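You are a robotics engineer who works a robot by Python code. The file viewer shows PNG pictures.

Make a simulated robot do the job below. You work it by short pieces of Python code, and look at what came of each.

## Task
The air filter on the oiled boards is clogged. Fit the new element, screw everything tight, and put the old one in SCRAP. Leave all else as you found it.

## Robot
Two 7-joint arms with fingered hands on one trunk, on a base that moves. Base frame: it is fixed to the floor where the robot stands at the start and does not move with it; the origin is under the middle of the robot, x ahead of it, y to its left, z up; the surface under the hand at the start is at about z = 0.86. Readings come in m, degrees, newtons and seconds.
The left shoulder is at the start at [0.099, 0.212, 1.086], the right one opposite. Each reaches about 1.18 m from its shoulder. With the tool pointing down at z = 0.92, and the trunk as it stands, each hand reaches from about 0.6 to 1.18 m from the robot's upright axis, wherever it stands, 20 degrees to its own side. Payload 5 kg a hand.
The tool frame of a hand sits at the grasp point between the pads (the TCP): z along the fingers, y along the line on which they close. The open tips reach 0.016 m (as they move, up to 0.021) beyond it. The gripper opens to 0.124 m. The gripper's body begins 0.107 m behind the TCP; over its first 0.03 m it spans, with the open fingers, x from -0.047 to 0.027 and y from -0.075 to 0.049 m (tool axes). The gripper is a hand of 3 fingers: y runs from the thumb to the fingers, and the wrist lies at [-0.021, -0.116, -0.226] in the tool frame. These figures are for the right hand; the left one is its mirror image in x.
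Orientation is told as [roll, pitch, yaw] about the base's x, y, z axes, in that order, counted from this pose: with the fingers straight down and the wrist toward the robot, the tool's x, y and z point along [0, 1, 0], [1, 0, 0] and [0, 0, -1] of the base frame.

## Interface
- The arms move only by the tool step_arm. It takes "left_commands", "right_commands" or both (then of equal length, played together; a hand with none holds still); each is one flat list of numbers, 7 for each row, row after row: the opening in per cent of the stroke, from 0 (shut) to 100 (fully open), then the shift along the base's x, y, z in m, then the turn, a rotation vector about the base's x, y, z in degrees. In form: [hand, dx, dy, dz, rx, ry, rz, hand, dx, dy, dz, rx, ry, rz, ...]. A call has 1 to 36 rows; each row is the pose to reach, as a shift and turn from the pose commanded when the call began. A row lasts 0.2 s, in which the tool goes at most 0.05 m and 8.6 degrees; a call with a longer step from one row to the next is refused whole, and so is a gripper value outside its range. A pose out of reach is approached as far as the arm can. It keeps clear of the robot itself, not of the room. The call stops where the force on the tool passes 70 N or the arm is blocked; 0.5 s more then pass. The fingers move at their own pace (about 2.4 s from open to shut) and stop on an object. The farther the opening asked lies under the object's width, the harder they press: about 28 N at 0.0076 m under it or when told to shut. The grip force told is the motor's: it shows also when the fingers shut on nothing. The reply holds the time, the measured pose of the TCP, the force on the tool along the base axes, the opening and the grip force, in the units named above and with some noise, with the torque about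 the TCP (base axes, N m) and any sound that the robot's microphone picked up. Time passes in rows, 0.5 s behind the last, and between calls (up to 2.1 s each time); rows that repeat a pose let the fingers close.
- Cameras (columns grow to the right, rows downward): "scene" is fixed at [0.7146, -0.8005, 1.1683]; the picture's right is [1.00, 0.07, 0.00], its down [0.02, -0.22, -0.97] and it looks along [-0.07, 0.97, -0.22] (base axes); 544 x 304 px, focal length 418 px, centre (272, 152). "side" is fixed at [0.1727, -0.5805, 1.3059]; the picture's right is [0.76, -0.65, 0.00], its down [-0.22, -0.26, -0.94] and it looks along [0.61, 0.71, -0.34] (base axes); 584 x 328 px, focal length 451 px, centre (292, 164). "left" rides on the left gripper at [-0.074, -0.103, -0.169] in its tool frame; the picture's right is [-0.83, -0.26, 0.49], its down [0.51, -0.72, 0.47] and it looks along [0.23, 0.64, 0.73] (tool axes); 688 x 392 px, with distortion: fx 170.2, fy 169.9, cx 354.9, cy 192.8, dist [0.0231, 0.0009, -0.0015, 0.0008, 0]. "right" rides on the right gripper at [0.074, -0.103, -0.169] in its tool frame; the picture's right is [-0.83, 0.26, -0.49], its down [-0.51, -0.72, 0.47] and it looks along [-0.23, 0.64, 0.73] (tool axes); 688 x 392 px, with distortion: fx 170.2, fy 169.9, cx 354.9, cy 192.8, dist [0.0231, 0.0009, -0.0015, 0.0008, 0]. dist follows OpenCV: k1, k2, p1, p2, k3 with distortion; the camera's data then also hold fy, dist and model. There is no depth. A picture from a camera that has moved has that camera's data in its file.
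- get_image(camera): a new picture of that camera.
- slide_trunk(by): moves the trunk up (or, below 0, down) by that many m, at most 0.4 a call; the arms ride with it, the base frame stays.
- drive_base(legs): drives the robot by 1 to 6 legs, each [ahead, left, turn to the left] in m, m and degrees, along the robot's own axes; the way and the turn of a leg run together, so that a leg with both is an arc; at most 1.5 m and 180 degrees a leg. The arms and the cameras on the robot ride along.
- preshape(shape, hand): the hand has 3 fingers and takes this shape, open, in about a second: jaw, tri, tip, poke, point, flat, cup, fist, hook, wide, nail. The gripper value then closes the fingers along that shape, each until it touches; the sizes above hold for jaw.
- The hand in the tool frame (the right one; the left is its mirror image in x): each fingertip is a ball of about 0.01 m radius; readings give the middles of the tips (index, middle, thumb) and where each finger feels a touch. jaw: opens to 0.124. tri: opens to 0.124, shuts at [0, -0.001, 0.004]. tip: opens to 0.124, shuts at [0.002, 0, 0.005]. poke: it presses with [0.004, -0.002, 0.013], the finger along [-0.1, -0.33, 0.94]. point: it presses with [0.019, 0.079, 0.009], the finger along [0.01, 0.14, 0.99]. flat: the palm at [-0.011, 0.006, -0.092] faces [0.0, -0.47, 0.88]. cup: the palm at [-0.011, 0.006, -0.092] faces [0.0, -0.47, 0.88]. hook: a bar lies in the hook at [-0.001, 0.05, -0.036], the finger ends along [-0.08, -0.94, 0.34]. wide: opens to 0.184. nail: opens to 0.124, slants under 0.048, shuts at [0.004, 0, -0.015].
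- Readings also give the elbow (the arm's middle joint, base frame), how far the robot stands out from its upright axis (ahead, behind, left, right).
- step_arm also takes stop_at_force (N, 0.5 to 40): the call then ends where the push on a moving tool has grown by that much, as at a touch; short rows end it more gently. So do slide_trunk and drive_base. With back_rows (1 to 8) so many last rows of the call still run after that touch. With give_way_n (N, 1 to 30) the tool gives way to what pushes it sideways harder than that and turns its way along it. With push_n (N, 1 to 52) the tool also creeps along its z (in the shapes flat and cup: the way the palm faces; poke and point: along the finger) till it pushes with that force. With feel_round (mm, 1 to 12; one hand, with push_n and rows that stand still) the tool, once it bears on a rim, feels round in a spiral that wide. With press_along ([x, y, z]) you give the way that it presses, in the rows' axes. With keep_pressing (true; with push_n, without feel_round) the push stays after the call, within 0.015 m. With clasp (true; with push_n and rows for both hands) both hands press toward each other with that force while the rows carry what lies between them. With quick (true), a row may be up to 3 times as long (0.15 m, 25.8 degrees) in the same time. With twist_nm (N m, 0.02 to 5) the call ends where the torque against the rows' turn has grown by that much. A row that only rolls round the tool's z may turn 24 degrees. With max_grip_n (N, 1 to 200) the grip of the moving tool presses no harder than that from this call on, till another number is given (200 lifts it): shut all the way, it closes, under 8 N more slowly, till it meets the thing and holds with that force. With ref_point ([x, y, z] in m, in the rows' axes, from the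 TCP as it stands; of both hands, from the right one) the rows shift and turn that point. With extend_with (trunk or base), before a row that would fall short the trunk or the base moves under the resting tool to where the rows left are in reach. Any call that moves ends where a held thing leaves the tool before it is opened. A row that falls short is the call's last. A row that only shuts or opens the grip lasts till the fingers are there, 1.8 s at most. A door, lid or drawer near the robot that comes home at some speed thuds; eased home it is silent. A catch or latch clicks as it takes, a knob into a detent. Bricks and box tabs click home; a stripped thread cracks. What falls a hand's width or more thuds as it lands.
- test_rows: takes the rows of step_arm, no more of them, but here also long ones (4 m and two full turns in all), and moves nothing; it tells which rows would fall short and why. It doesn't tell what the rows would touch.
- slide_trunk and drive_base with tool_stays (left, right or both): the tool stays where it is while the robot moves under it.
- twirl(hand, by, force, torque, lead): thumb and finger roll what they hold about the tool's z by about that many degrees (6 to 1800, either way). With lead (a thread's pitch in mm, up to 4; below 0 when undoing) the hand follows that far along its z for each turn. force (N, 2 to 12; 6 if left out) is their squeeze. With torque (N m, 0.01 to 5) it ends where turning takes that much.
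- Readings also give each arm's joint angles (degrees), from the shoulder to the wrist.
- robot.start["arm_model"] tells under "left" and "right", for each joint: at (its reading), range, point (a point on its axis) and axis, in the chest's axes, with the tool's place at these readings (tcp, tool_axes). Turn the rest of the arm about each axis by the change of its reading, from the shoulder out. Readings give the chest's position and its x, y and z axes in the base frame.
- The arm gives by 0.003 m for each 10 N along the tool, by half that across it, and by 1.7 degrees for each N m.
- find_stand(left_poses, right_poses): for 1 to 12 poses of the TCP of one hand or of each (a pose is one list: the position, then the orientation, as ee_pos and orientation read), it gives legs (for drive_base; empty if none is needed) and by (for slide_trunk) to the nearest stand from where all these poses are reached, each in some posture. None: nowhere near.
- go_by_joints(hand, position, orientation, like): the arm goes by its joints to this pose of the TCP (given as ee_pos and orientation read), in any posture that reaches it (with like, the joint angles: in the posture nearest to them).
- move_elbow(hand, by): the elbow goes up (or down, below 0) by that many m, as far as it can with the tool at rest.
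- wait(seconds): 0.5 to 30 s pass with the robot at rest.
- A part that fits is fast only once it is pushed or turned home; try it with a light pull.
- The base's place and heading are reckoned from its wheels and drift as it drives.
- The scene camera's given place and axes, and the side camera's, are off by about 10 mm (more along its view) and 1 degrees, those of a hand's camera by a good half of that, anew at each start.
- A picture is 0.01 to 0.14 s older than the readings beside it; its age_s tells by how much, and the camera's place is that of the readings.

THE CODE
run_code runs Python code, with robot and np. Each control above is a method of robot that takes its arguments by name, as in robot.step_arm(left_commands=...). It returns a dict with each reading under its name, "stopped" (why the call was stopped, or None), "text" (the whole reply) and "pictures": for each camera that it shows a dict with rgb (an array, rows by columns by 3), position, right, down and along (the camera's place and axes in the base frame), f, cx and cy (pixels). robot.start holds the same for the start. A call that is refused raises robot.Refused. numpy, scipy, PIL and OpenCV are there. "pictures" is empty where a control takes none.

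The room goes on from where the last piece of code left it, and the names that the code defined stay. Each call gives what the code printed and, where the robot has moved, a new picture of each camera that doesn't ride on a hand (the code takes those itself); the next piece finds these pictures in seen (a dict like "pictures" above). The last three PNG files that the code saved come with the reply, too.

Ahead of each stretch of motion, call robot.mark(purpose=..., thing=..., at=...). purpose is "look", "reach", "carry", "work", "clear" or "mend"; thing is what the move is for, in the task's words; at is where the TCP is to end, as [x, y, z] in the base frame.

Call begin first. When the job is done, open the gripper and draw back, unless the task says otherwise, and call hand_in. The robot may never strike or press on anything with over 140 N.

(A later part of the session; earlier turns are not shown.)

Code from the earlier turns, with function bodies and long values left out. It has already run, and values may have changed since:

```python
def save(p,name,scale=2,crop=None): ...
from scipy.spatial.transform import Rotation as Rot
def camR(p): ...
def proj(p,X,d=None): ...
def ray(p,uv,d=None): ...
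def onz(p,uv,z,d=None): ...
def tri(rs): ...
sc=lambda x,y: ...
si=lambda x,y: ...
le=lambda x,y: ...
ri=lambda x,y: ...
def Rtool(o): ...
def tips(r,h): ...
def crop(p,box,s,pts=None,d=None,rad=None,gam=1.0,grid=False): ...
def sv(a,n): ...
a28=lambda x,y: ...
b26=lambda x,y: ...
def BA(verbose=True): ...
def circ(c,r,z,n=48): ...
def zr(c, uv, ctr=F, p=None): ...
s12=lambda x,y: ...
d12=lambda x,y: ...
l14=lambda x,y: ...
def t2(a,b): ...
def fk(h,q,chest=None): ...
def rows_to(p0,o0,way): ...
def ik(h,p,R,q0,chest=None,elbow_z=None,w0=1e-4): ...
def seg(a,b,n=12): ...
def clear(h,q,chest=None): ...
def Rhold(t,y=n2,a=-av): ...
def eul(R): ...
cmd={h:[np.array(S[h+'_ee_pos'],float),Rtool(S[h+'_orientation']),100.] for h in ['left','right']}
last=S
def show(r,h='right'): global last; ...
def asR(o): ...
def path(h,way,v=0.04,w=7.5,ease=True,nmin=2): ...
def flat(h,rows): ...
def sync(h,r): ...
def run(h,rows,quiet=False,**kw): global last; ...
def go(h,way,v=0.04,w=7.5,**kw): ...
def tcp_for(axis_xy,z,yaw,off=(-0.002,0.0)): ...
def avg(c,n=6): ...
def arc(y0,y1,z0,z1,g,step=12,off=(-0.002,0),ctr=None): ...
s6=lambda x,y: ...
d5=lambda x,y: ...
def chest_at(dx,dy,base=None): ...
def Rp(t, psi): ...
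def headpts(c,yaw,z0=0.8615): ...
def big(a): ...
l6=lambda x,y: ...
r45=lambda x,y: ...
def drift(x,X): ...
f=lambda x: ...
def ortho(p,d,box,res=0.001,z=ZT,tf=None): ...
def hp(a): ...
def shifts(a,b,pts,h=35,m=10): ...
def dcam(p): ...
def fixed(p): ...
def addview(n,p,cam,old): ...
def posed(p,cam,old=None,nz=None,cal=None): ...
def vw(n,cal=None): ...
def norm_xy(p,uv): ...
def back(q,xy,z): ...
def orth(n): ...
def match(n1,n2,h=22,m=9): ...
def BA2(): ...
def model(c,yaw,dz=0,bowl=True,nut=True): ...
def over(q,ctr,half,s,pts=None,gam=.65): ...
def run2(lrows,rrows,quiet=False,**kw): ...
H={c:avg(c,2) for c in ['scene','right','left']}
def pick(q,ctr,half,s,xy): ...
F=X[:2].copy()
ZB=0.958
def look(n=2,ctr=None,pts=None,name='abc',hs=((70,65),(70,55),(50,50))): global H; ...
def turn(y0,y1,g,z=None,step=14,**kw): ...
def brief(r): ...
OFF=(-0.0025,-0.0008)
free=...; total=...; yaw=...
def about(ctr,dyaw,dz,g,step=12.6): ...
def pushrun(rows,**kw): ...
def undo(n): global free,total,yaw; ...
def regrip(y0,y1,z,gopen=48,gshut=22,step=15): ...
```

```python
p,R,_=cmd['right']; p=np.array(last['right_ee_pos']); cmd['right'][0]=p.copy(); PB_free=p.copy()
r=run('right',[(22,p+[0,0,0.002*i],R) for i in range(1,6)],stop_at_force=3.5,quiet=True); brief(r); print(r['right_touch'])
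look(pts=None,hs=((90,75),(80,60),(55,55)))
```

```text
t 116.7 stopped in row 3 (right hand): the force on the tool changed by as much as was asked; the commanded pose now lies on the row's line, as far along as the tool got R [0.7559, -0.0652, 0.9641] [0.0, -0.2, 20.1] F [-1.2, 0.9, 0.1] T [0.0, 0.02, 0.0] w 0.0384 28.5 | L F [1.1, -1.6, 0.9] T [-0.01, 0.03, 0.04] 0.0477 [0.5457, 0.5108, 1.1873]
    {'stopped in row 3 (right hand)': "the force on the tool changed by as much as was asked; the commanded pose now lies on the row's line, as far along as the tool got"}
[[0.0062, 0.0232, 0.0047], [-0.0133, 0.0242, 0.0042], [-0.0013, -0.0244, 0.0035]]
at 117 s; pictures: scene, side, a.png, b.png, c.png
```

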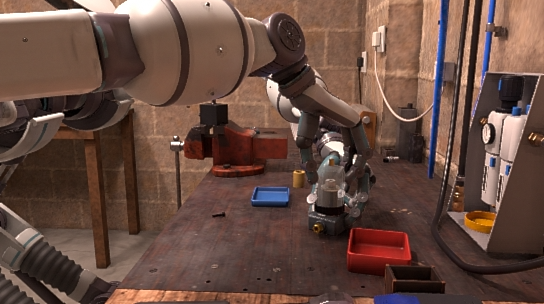

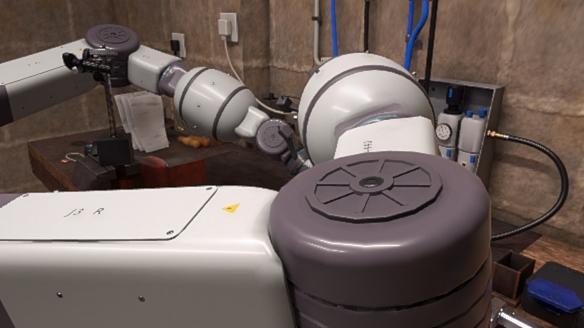

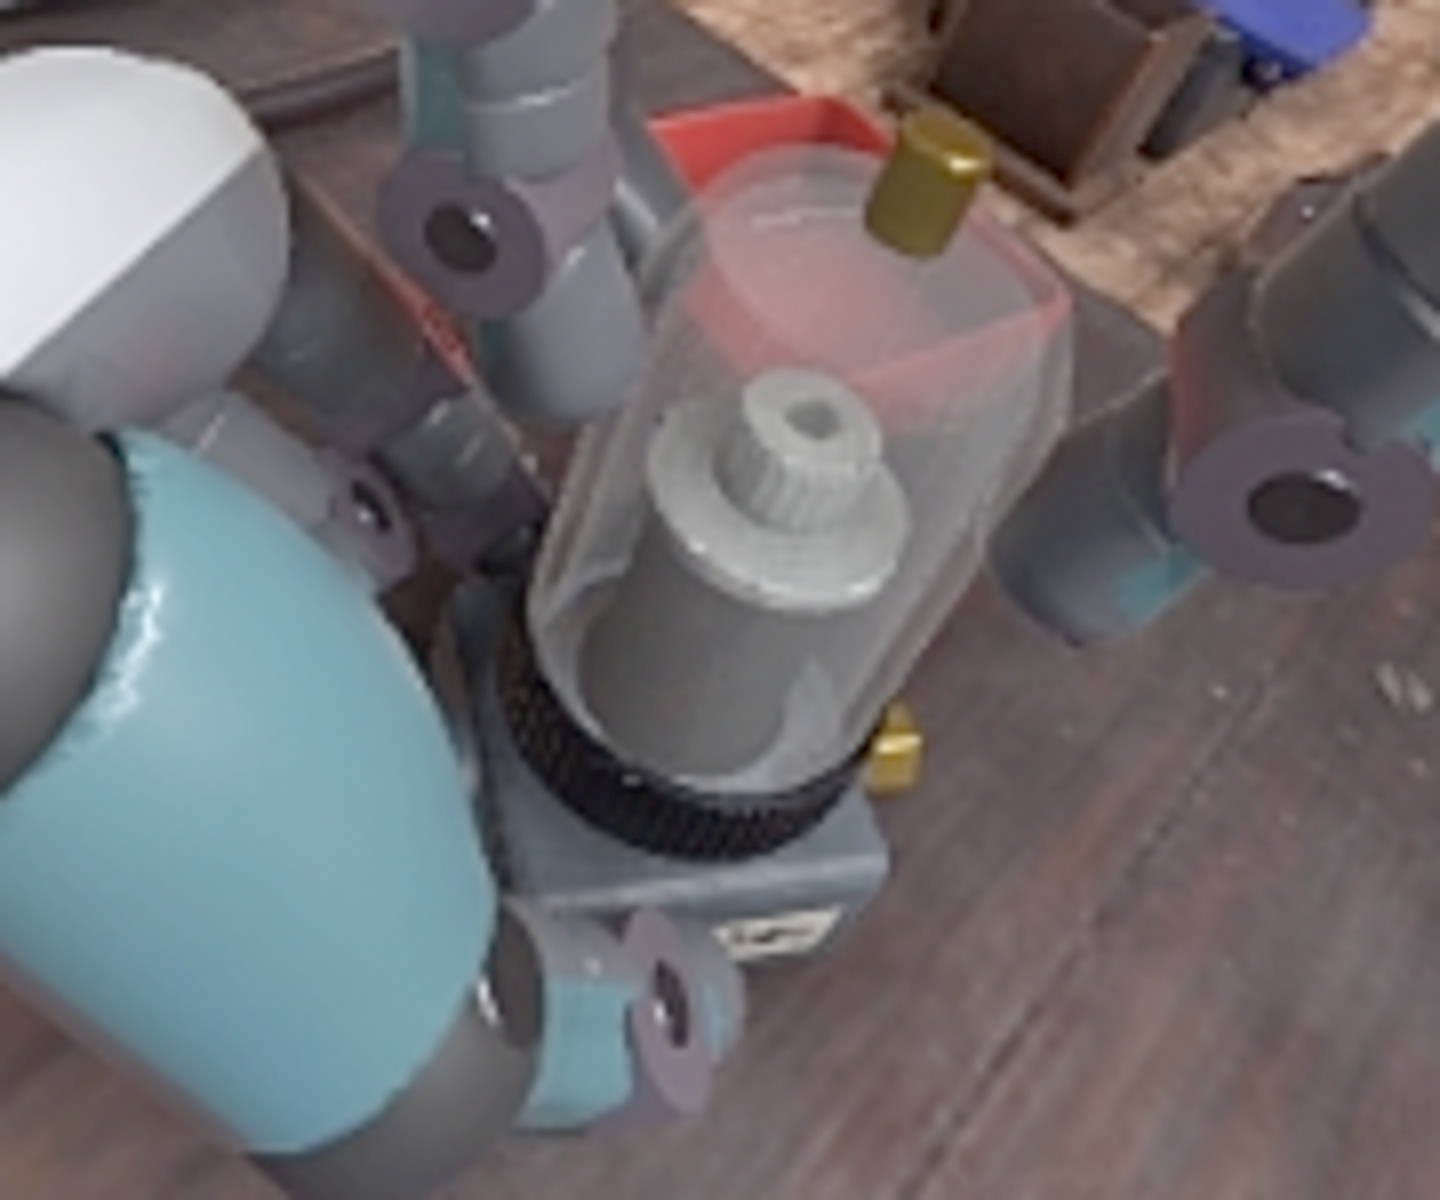

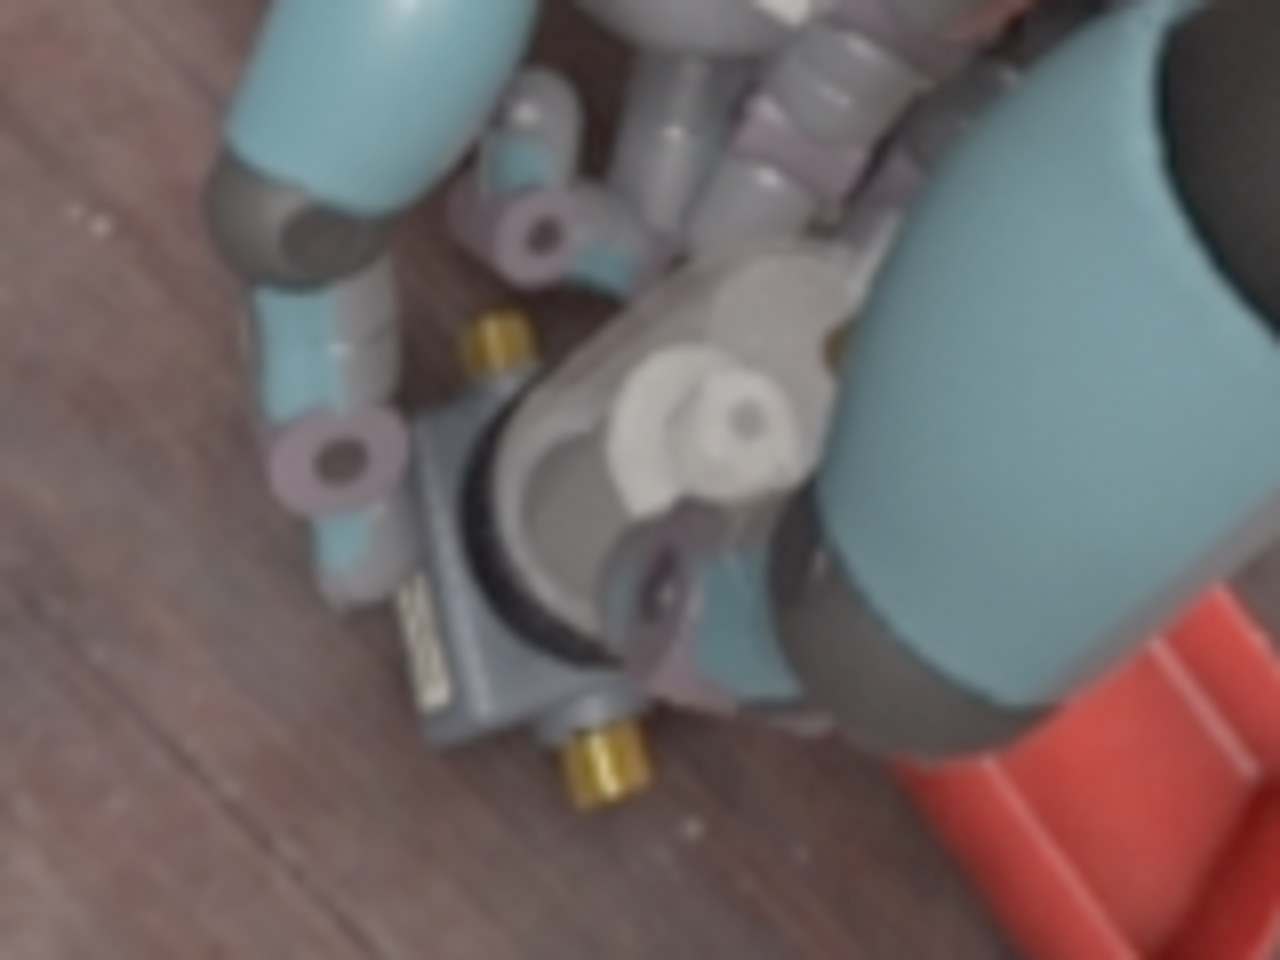

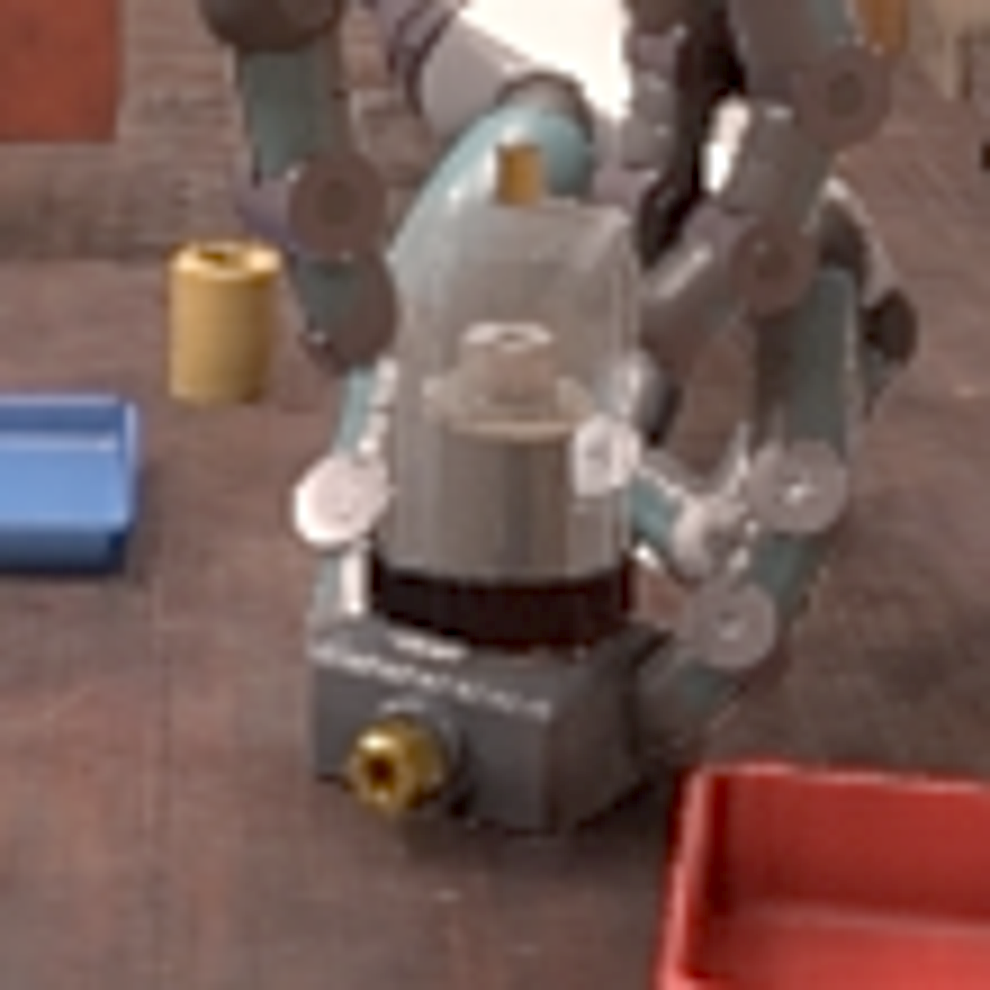

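```python
undo(5)
look(pts=None,hs=((90,75),(80,60),(55,55)))
```

```text
t 120.9 None R [0.7598, -0.067, 0.9635] [0.2, -0.1, -68.0] F [1.6, 1.2, -0.7] T [0.03, 0.0, 0.02] w 0.0419 28.2 | L F [0.0, 1.0, 0.9] T [-0.01, -0.01, -0.06] 0.0476 [0.5471, 0.5119, 1.1886]
t 122.8 None R [0.7538, -0.065, 0.9647] [-0.3, -0.1, 20.2] F [-0.6, 0.4, -1.3] T [-0.04, 0.05, -0.02] w 0.0404 28.8 | L F [-0.2, -0.5, 0.2] T [-0.06, -0.06, -0.04] 0.0475 [0.5471, 0.5119, 1.1886]
total 1124 rise 0.0012
t 127.0 None R [0.7578, -0.0687, 0.9652] [-0.2, 0.1, -67.8] F [0.1, 0.3, 0.4] T [0.01, 0.03, -0.02] w 0.0398 28.4 | L F [-0.6, 0.5, 0.0] T [-0.01, -0.06, -0.01] 0.0474 [0.5471, 0.5119, 1.1886]
t 128.9 None R [0.7563, -0.0659, 0.971] [-0.4, 0.0, 20.2] F [-0.2, 0.6, -0.8] T [-0.04, 0.01, 0.01] w 0.0398 28.2 | L F [-0.9, -1.1, 0.1] T [-0.01, -0.08, -0.02] 0.0474 [0.5483, 0.5104, 1.1887]
total 1212 rise 0.0058
at 129 s; pictures: scene, side, a.png, b.png, c.png
```

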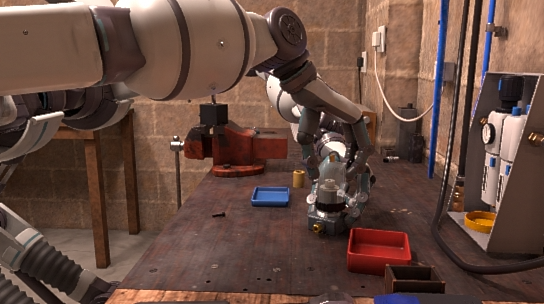

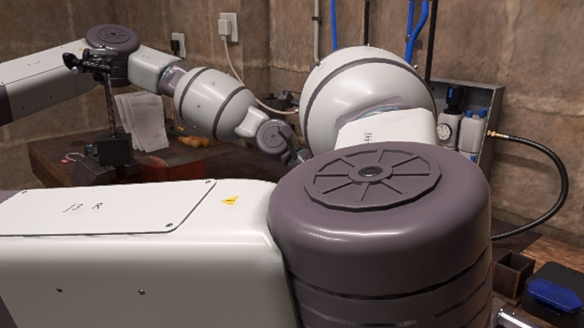

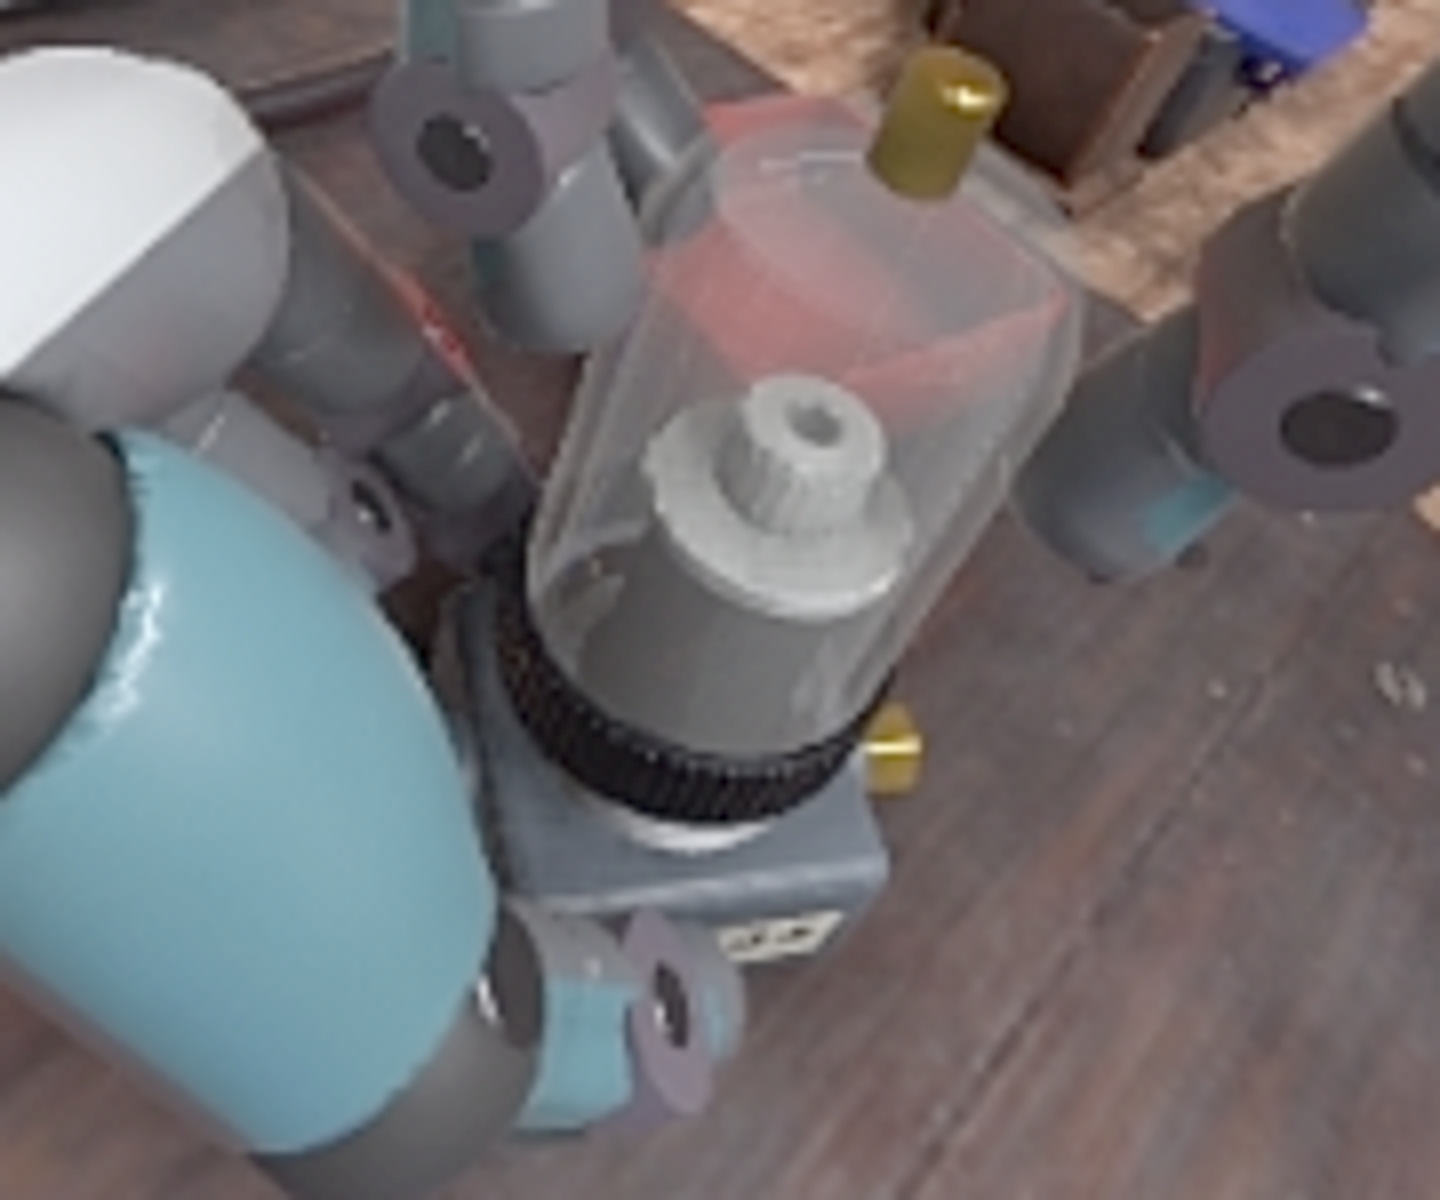

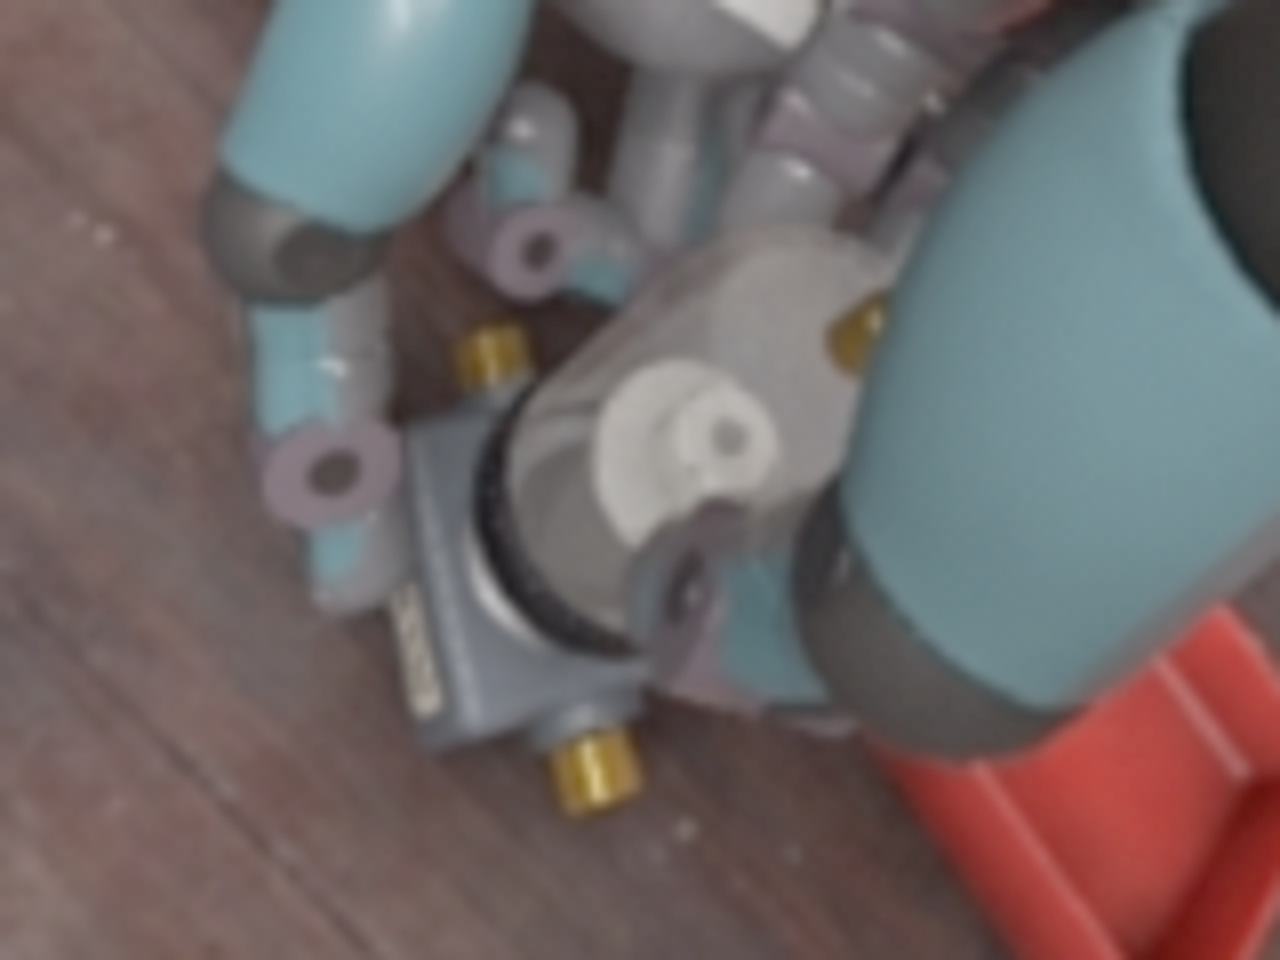

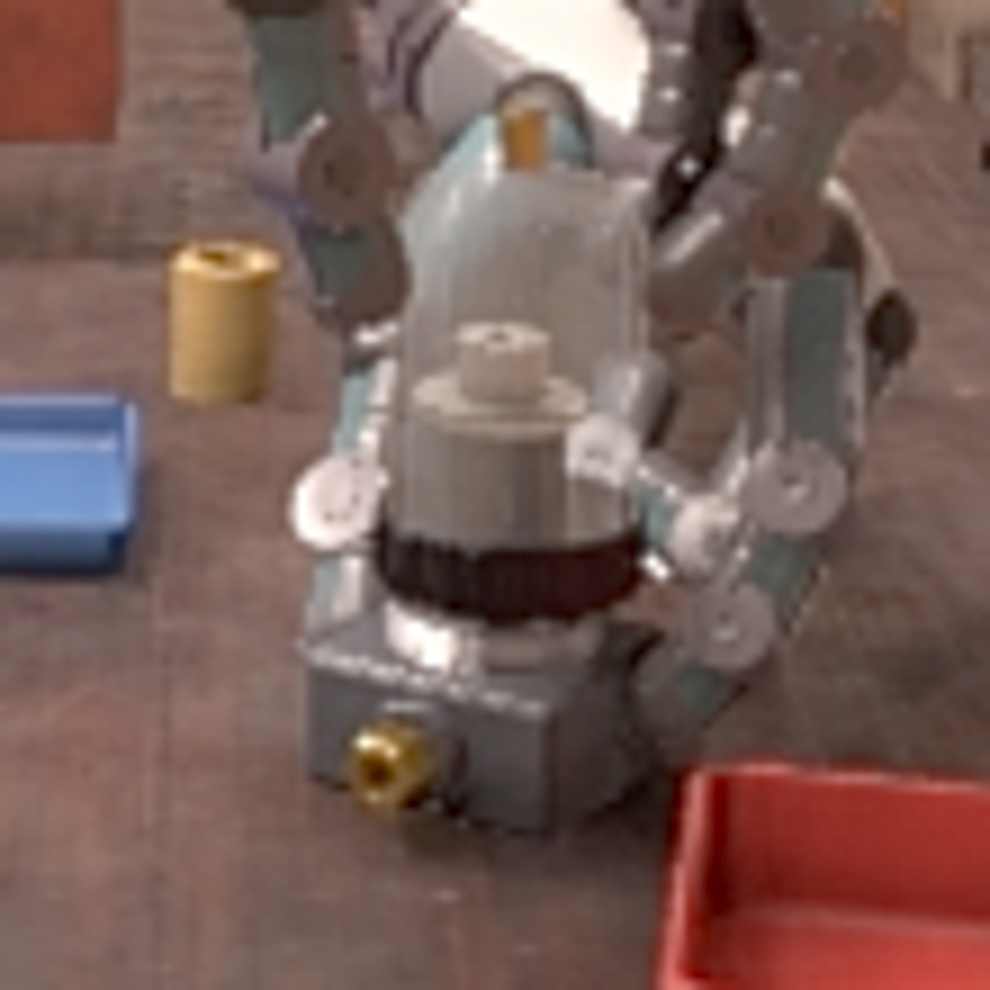

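```python
H_free=H; BOWL_TOUCH=last['right_touch']; print(BOWL_TOUCH,last['right_fingertips'])
p=np.array(last['right_ee_pos']); cmd['right'][0]=p.copy(); R20=Rtool([0,0,20]); PB_off=p.copy()
PARK_B=np.array([0.635,-0.205,0.927])
robot.mark(purpose='carry',thing='filter bowl',at=PARK_B.tolist())
q=p+[-0.0018,0,0]
rows=path('right',[(22,q+[0,0,0.012],R20),(22,q+[0,0,0.04],R20),(22,q+[0,0,0.063],R20)],v=0.018)
r=run('right',rows,quiet=True); brief(r)
r=go('right',[(22,[0.715,-0.11,1.036],R20),(22,[0.645,-0.195,0.98],R20),(22,PARK_B+[0,0,0.008],R20)],v=0.035,quiet=True); brief(r)
r=run('right',[(22,PARK_B+[0,0,0.008-0.002*i],R20) for i in range(1,8)],stop_at_force=2.5,quiet=True); brief(r)
look(ctr=np.r_[F,0.92],hs=((70,65),(80,60),(110,70)))
sv(over(posed(H['right'],'right'),cmd['right'][0]-[0,0,0.03],(70,60),8),'b.png')
```

```text
[[0.0054, 0.0241, 0.0052], [-0.0133, 0.0238, 0.0046], [0.0002, -0.0237, 0.0024]] [[0.0091, 0.0299, 0.0062], [-0.0164, 0.0292, 0.0047], [-0.0005, -0.032, 0.0026]]
t 130.1 None R [0.7548, -0.0676, 1.035] [0.0, -0.1, 19.9] F [0.8, 0.7, -0.1] T [-0.04, -0.01, -0.04] w 0.0398 28.3 | L F [-0.4, 0.8, 1.0] T [0.0, -0.02, -0.03] 0.0477 [0.5458, 0.5085, 1.1833]
t 132.3 None R [0.6364, -0.2061, 0.9341] [0.0, -0.1, 19.9] F [0.0, 0.2, -1.8] T [0.02, -0.02, -0.01] w 0.0398 27.9 | L F [0.2, 0.4, 0.8] T [-0.02, -0.09, 0.0] 0.0477 [0.5494, 0.511, 1.1888]
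t 133.8 stopped in row 5 (right hand): the force on the tool changed by as much as was asked; the commanded pose now lies on the row's line, as far along as the tool got R [0.6366, -0.2065, 0.9289] [0.0, -0.1, 19.9] F [-0.2, 0.6, 0.8] T [-0.01, 0.03, -0.01] w 0.0398 28.0 | L F [-0.4, 0.8, 0.3] T [0.0, -0.07, 0.01] 0.0477 [0.5494, 0.511, 1.1888]
    {'stopped in row 5 (right hand)': "the force on the tool changed by as much as was asked; the commanded pose now lies on the row's line, as far along as the tool got"}
at 134 s; pictures: scene, side, a.png, c.png, b.png
```

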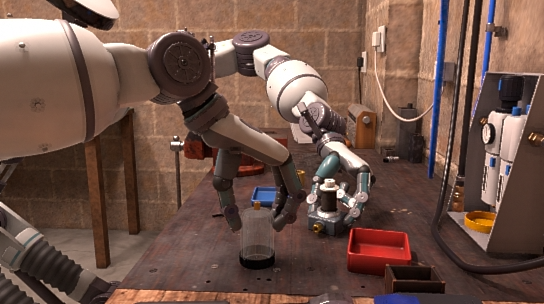

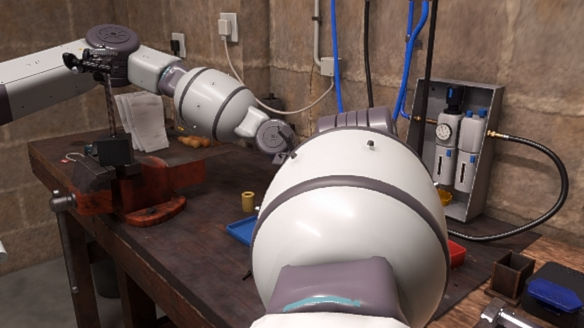

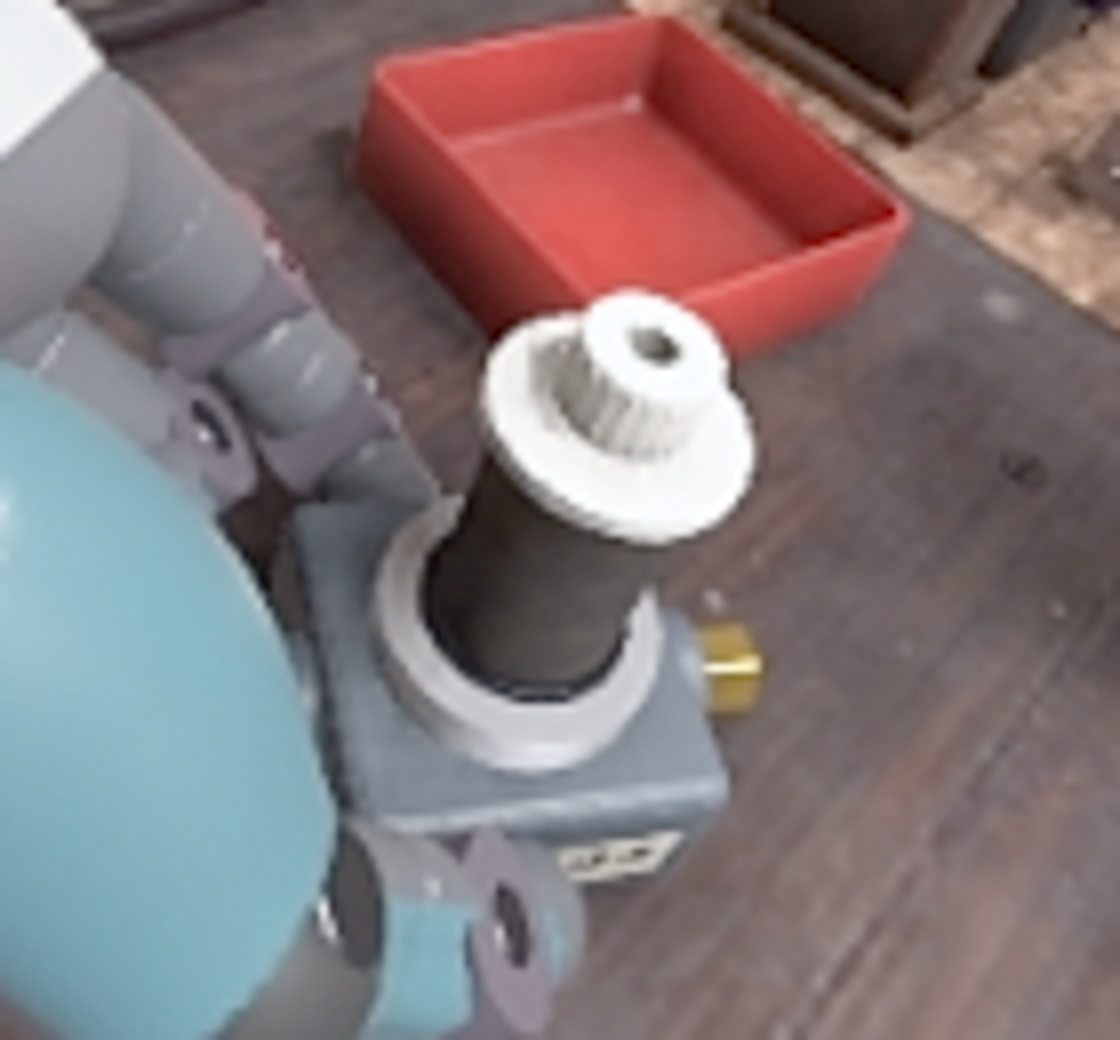

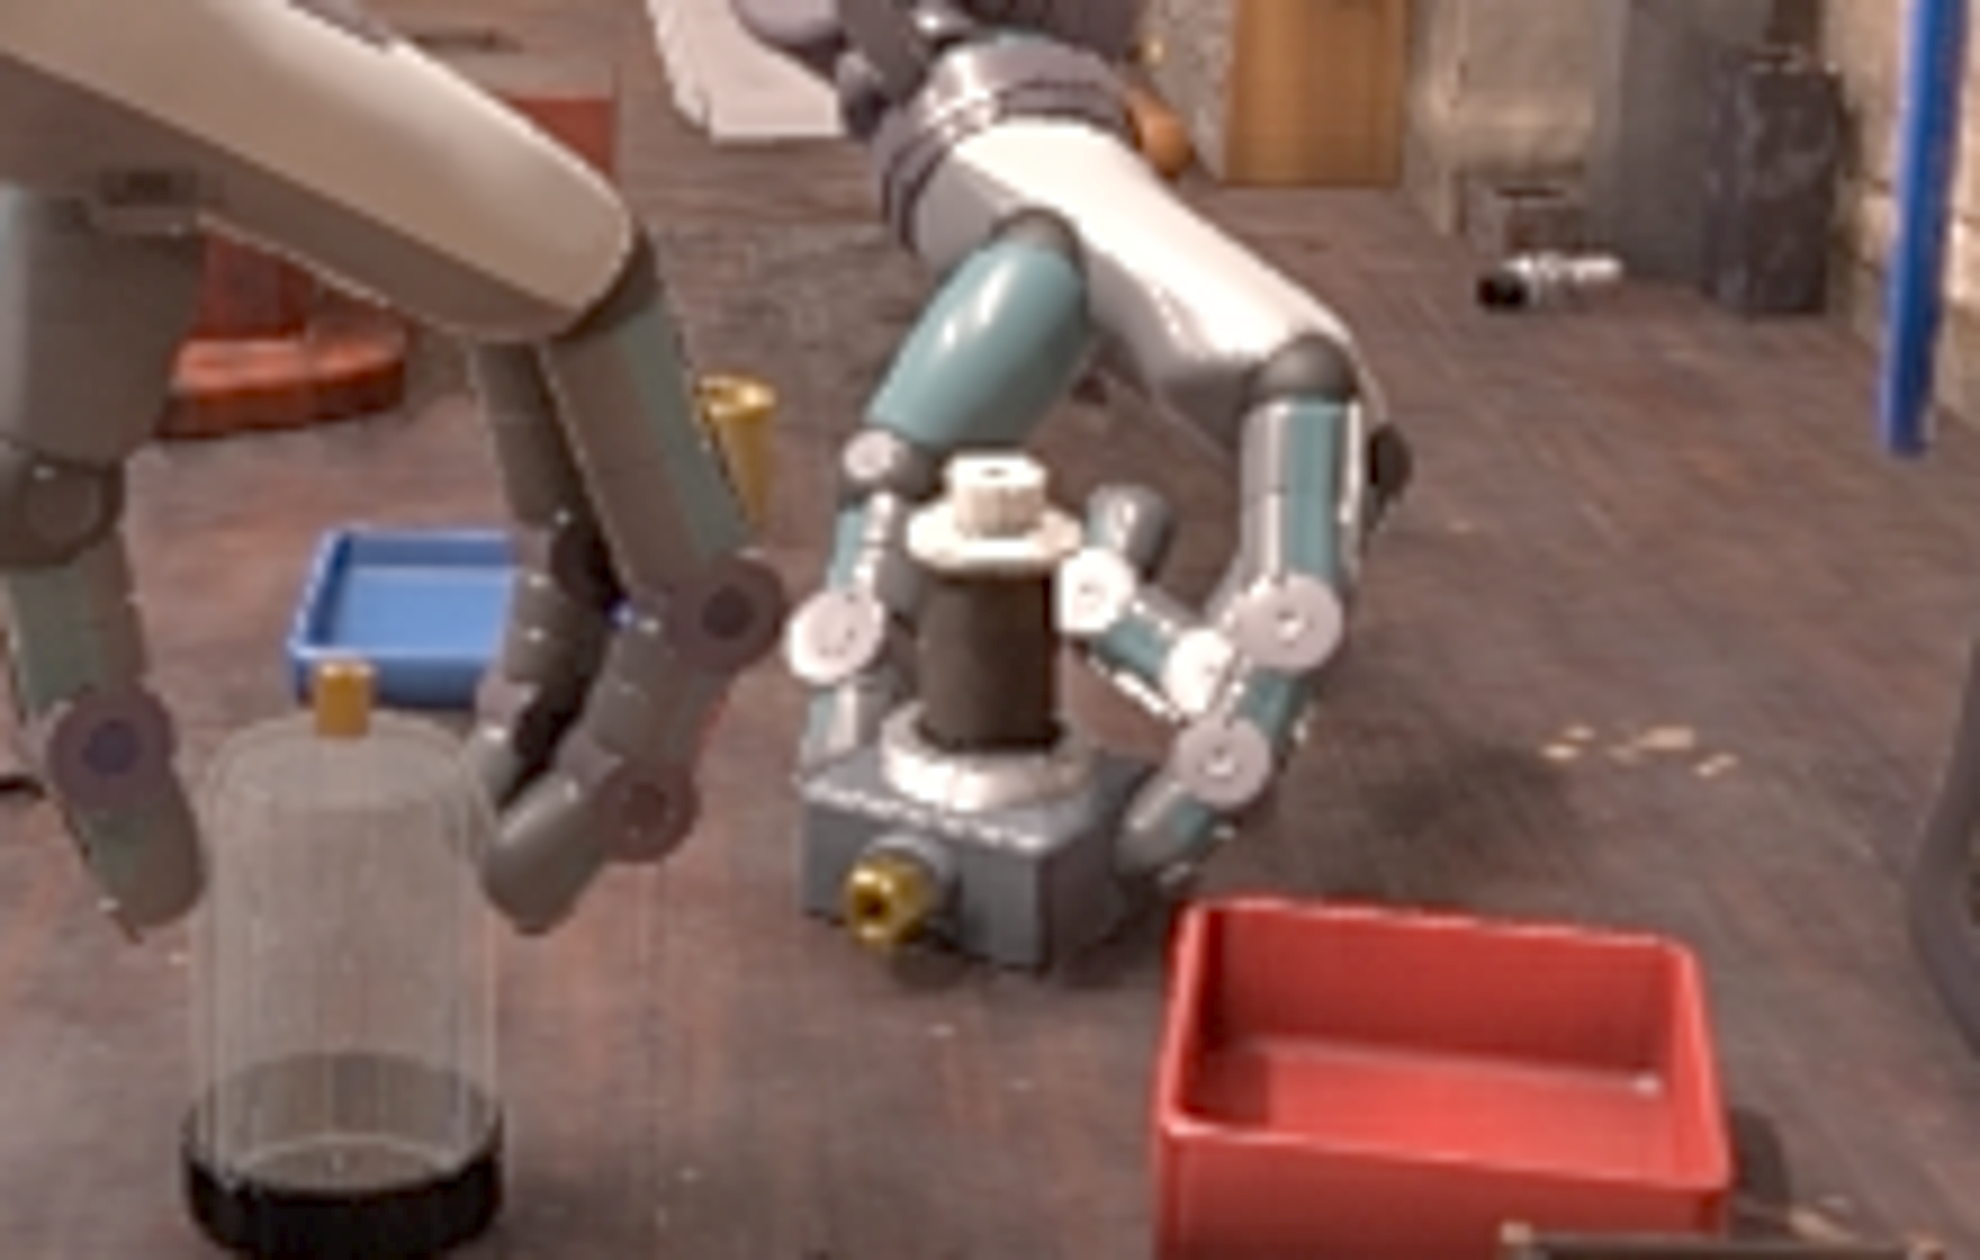

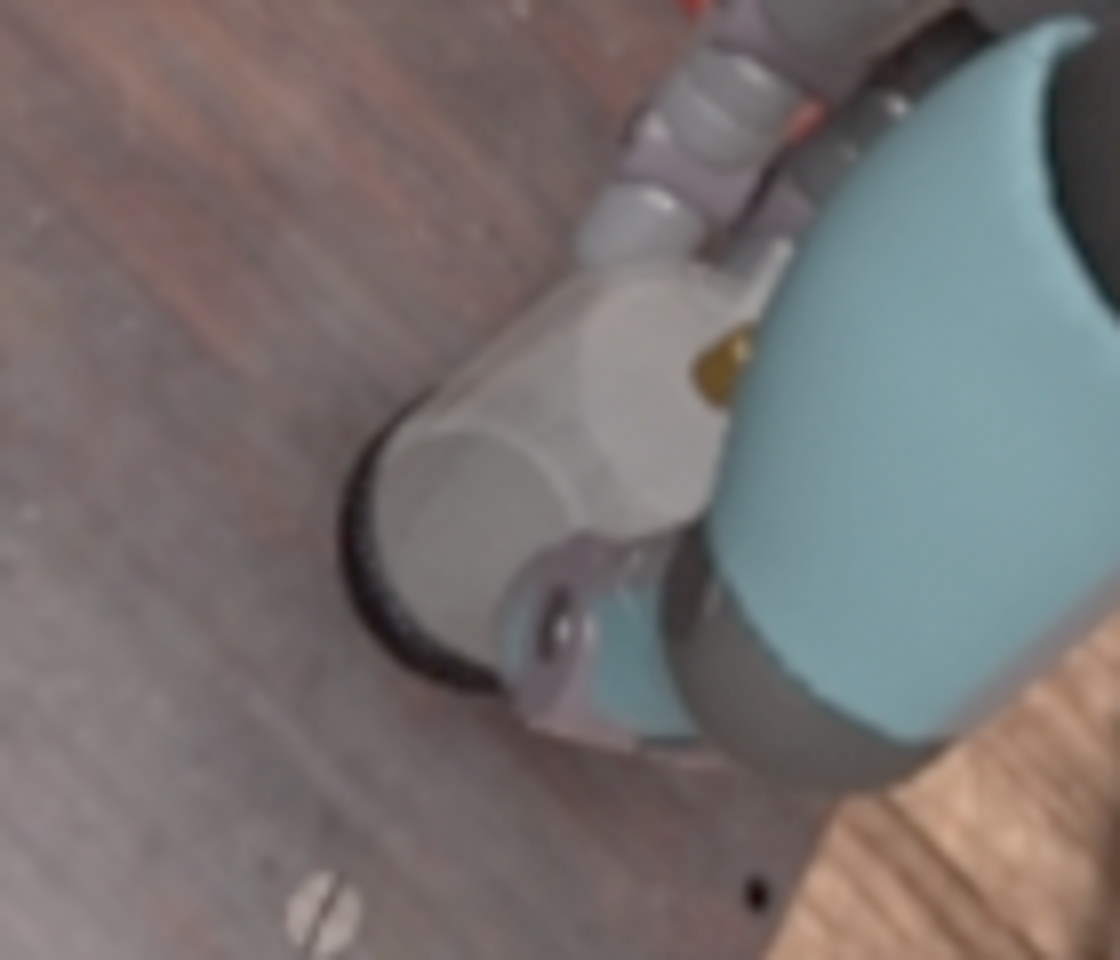

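```python
PARK_B=np.array(last['right_ee_pos']); H_park=H
X,e=tri([pick(posed(H['left'],'left'),np.r_[F,0.92],(70,65),8,(655,345)),pick(posed(H['scene'],'scene'),np.r_[F,0.92],(110,70),9,(996,470))]); print(X,e)
H_nut0=H
robot.mark(purpose='clear',thing='filter bowl',at=[0.68,-0.15,0.995])
p=cmd['right'][0]
rows=[(54,p,R20)]+path('right',[(62,p+[0,0,0.03],R20),(75,p+[0.006,0.007,0.055],Rtool([0,0,14])),(90,[0.685,-0.145,0.997],Rtool([0,0,-5]))],v=0.03)
rows=[(max(g,54),a,b) for g,a,b in rows]
r=run('right',rows,quiet=True); brief(r)
r=robot.preshape(shape='tip',hand='right'); last=r; cmd['right'][2]=100; cmd['right'][0]=np.array(r['right_ee_pos'])
YN=-25
robot.mark(purpose='reach',thing='filter nut',at=[X[0],X[1],0.954])
r=go('right',[(55,[0.738,-0.088,0.995],Rtool([0,0,-20])),(34,np.r_[X[:2],0.98],Rtool([0,0,YN]))],v=0.014)
look(n=3,ctr=np.r_[F,0.945],pts=np.r_[circ(X[:2],0.0095,X[2],16),tips(last,'right')],hs=((70,65),(70,60),(50,50)))
```

```text
[ 0.75592827 -0.06853228  0.95455769] [0.3, 0.3]
t 135.7 None R [0.6848, -0.1449, 0.9961] [0.0, 0.0, -5.0] F [-0.3, -0.5, -0.2] T [0.02, -0.02, -0.01] w 0.0856 0.1 | L F [0.2, 0.8, 0.6] T [0.04, -0.03, 0.01] 0.0477 [0.5475, 0.5096, 1.1883]
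t 139.3 stopped: None
right {'ee_pos': [0.754, -0.0685, 0.9799], 'orientation': [0.0, 0.2, -24.8], 'ft_force': [0.5, 0.0, 0.1], 'torque': [-0.01, 0.01, 0.03], 'gripper_width': 0.0451, 'grasp_force': 0.7, 'shape': 'tip', 'fingertips': [[0.0012, 0.031, 0.0049], [-0.013, -0.0048, -0.057], [0.0004, -0.0329, 0.0034]], 'joint angles': [143.5, 53.7, -96.6, 115.1, -114.2, 89.5, -94.7], 'elbow': [0.3956, -0.4095, 1.1775]}
{"right joints allow a turn about the tool's z of": [290.0, -60.0]}
at 139 s; pictures: scene, side, a.png, b.png, c.png
```

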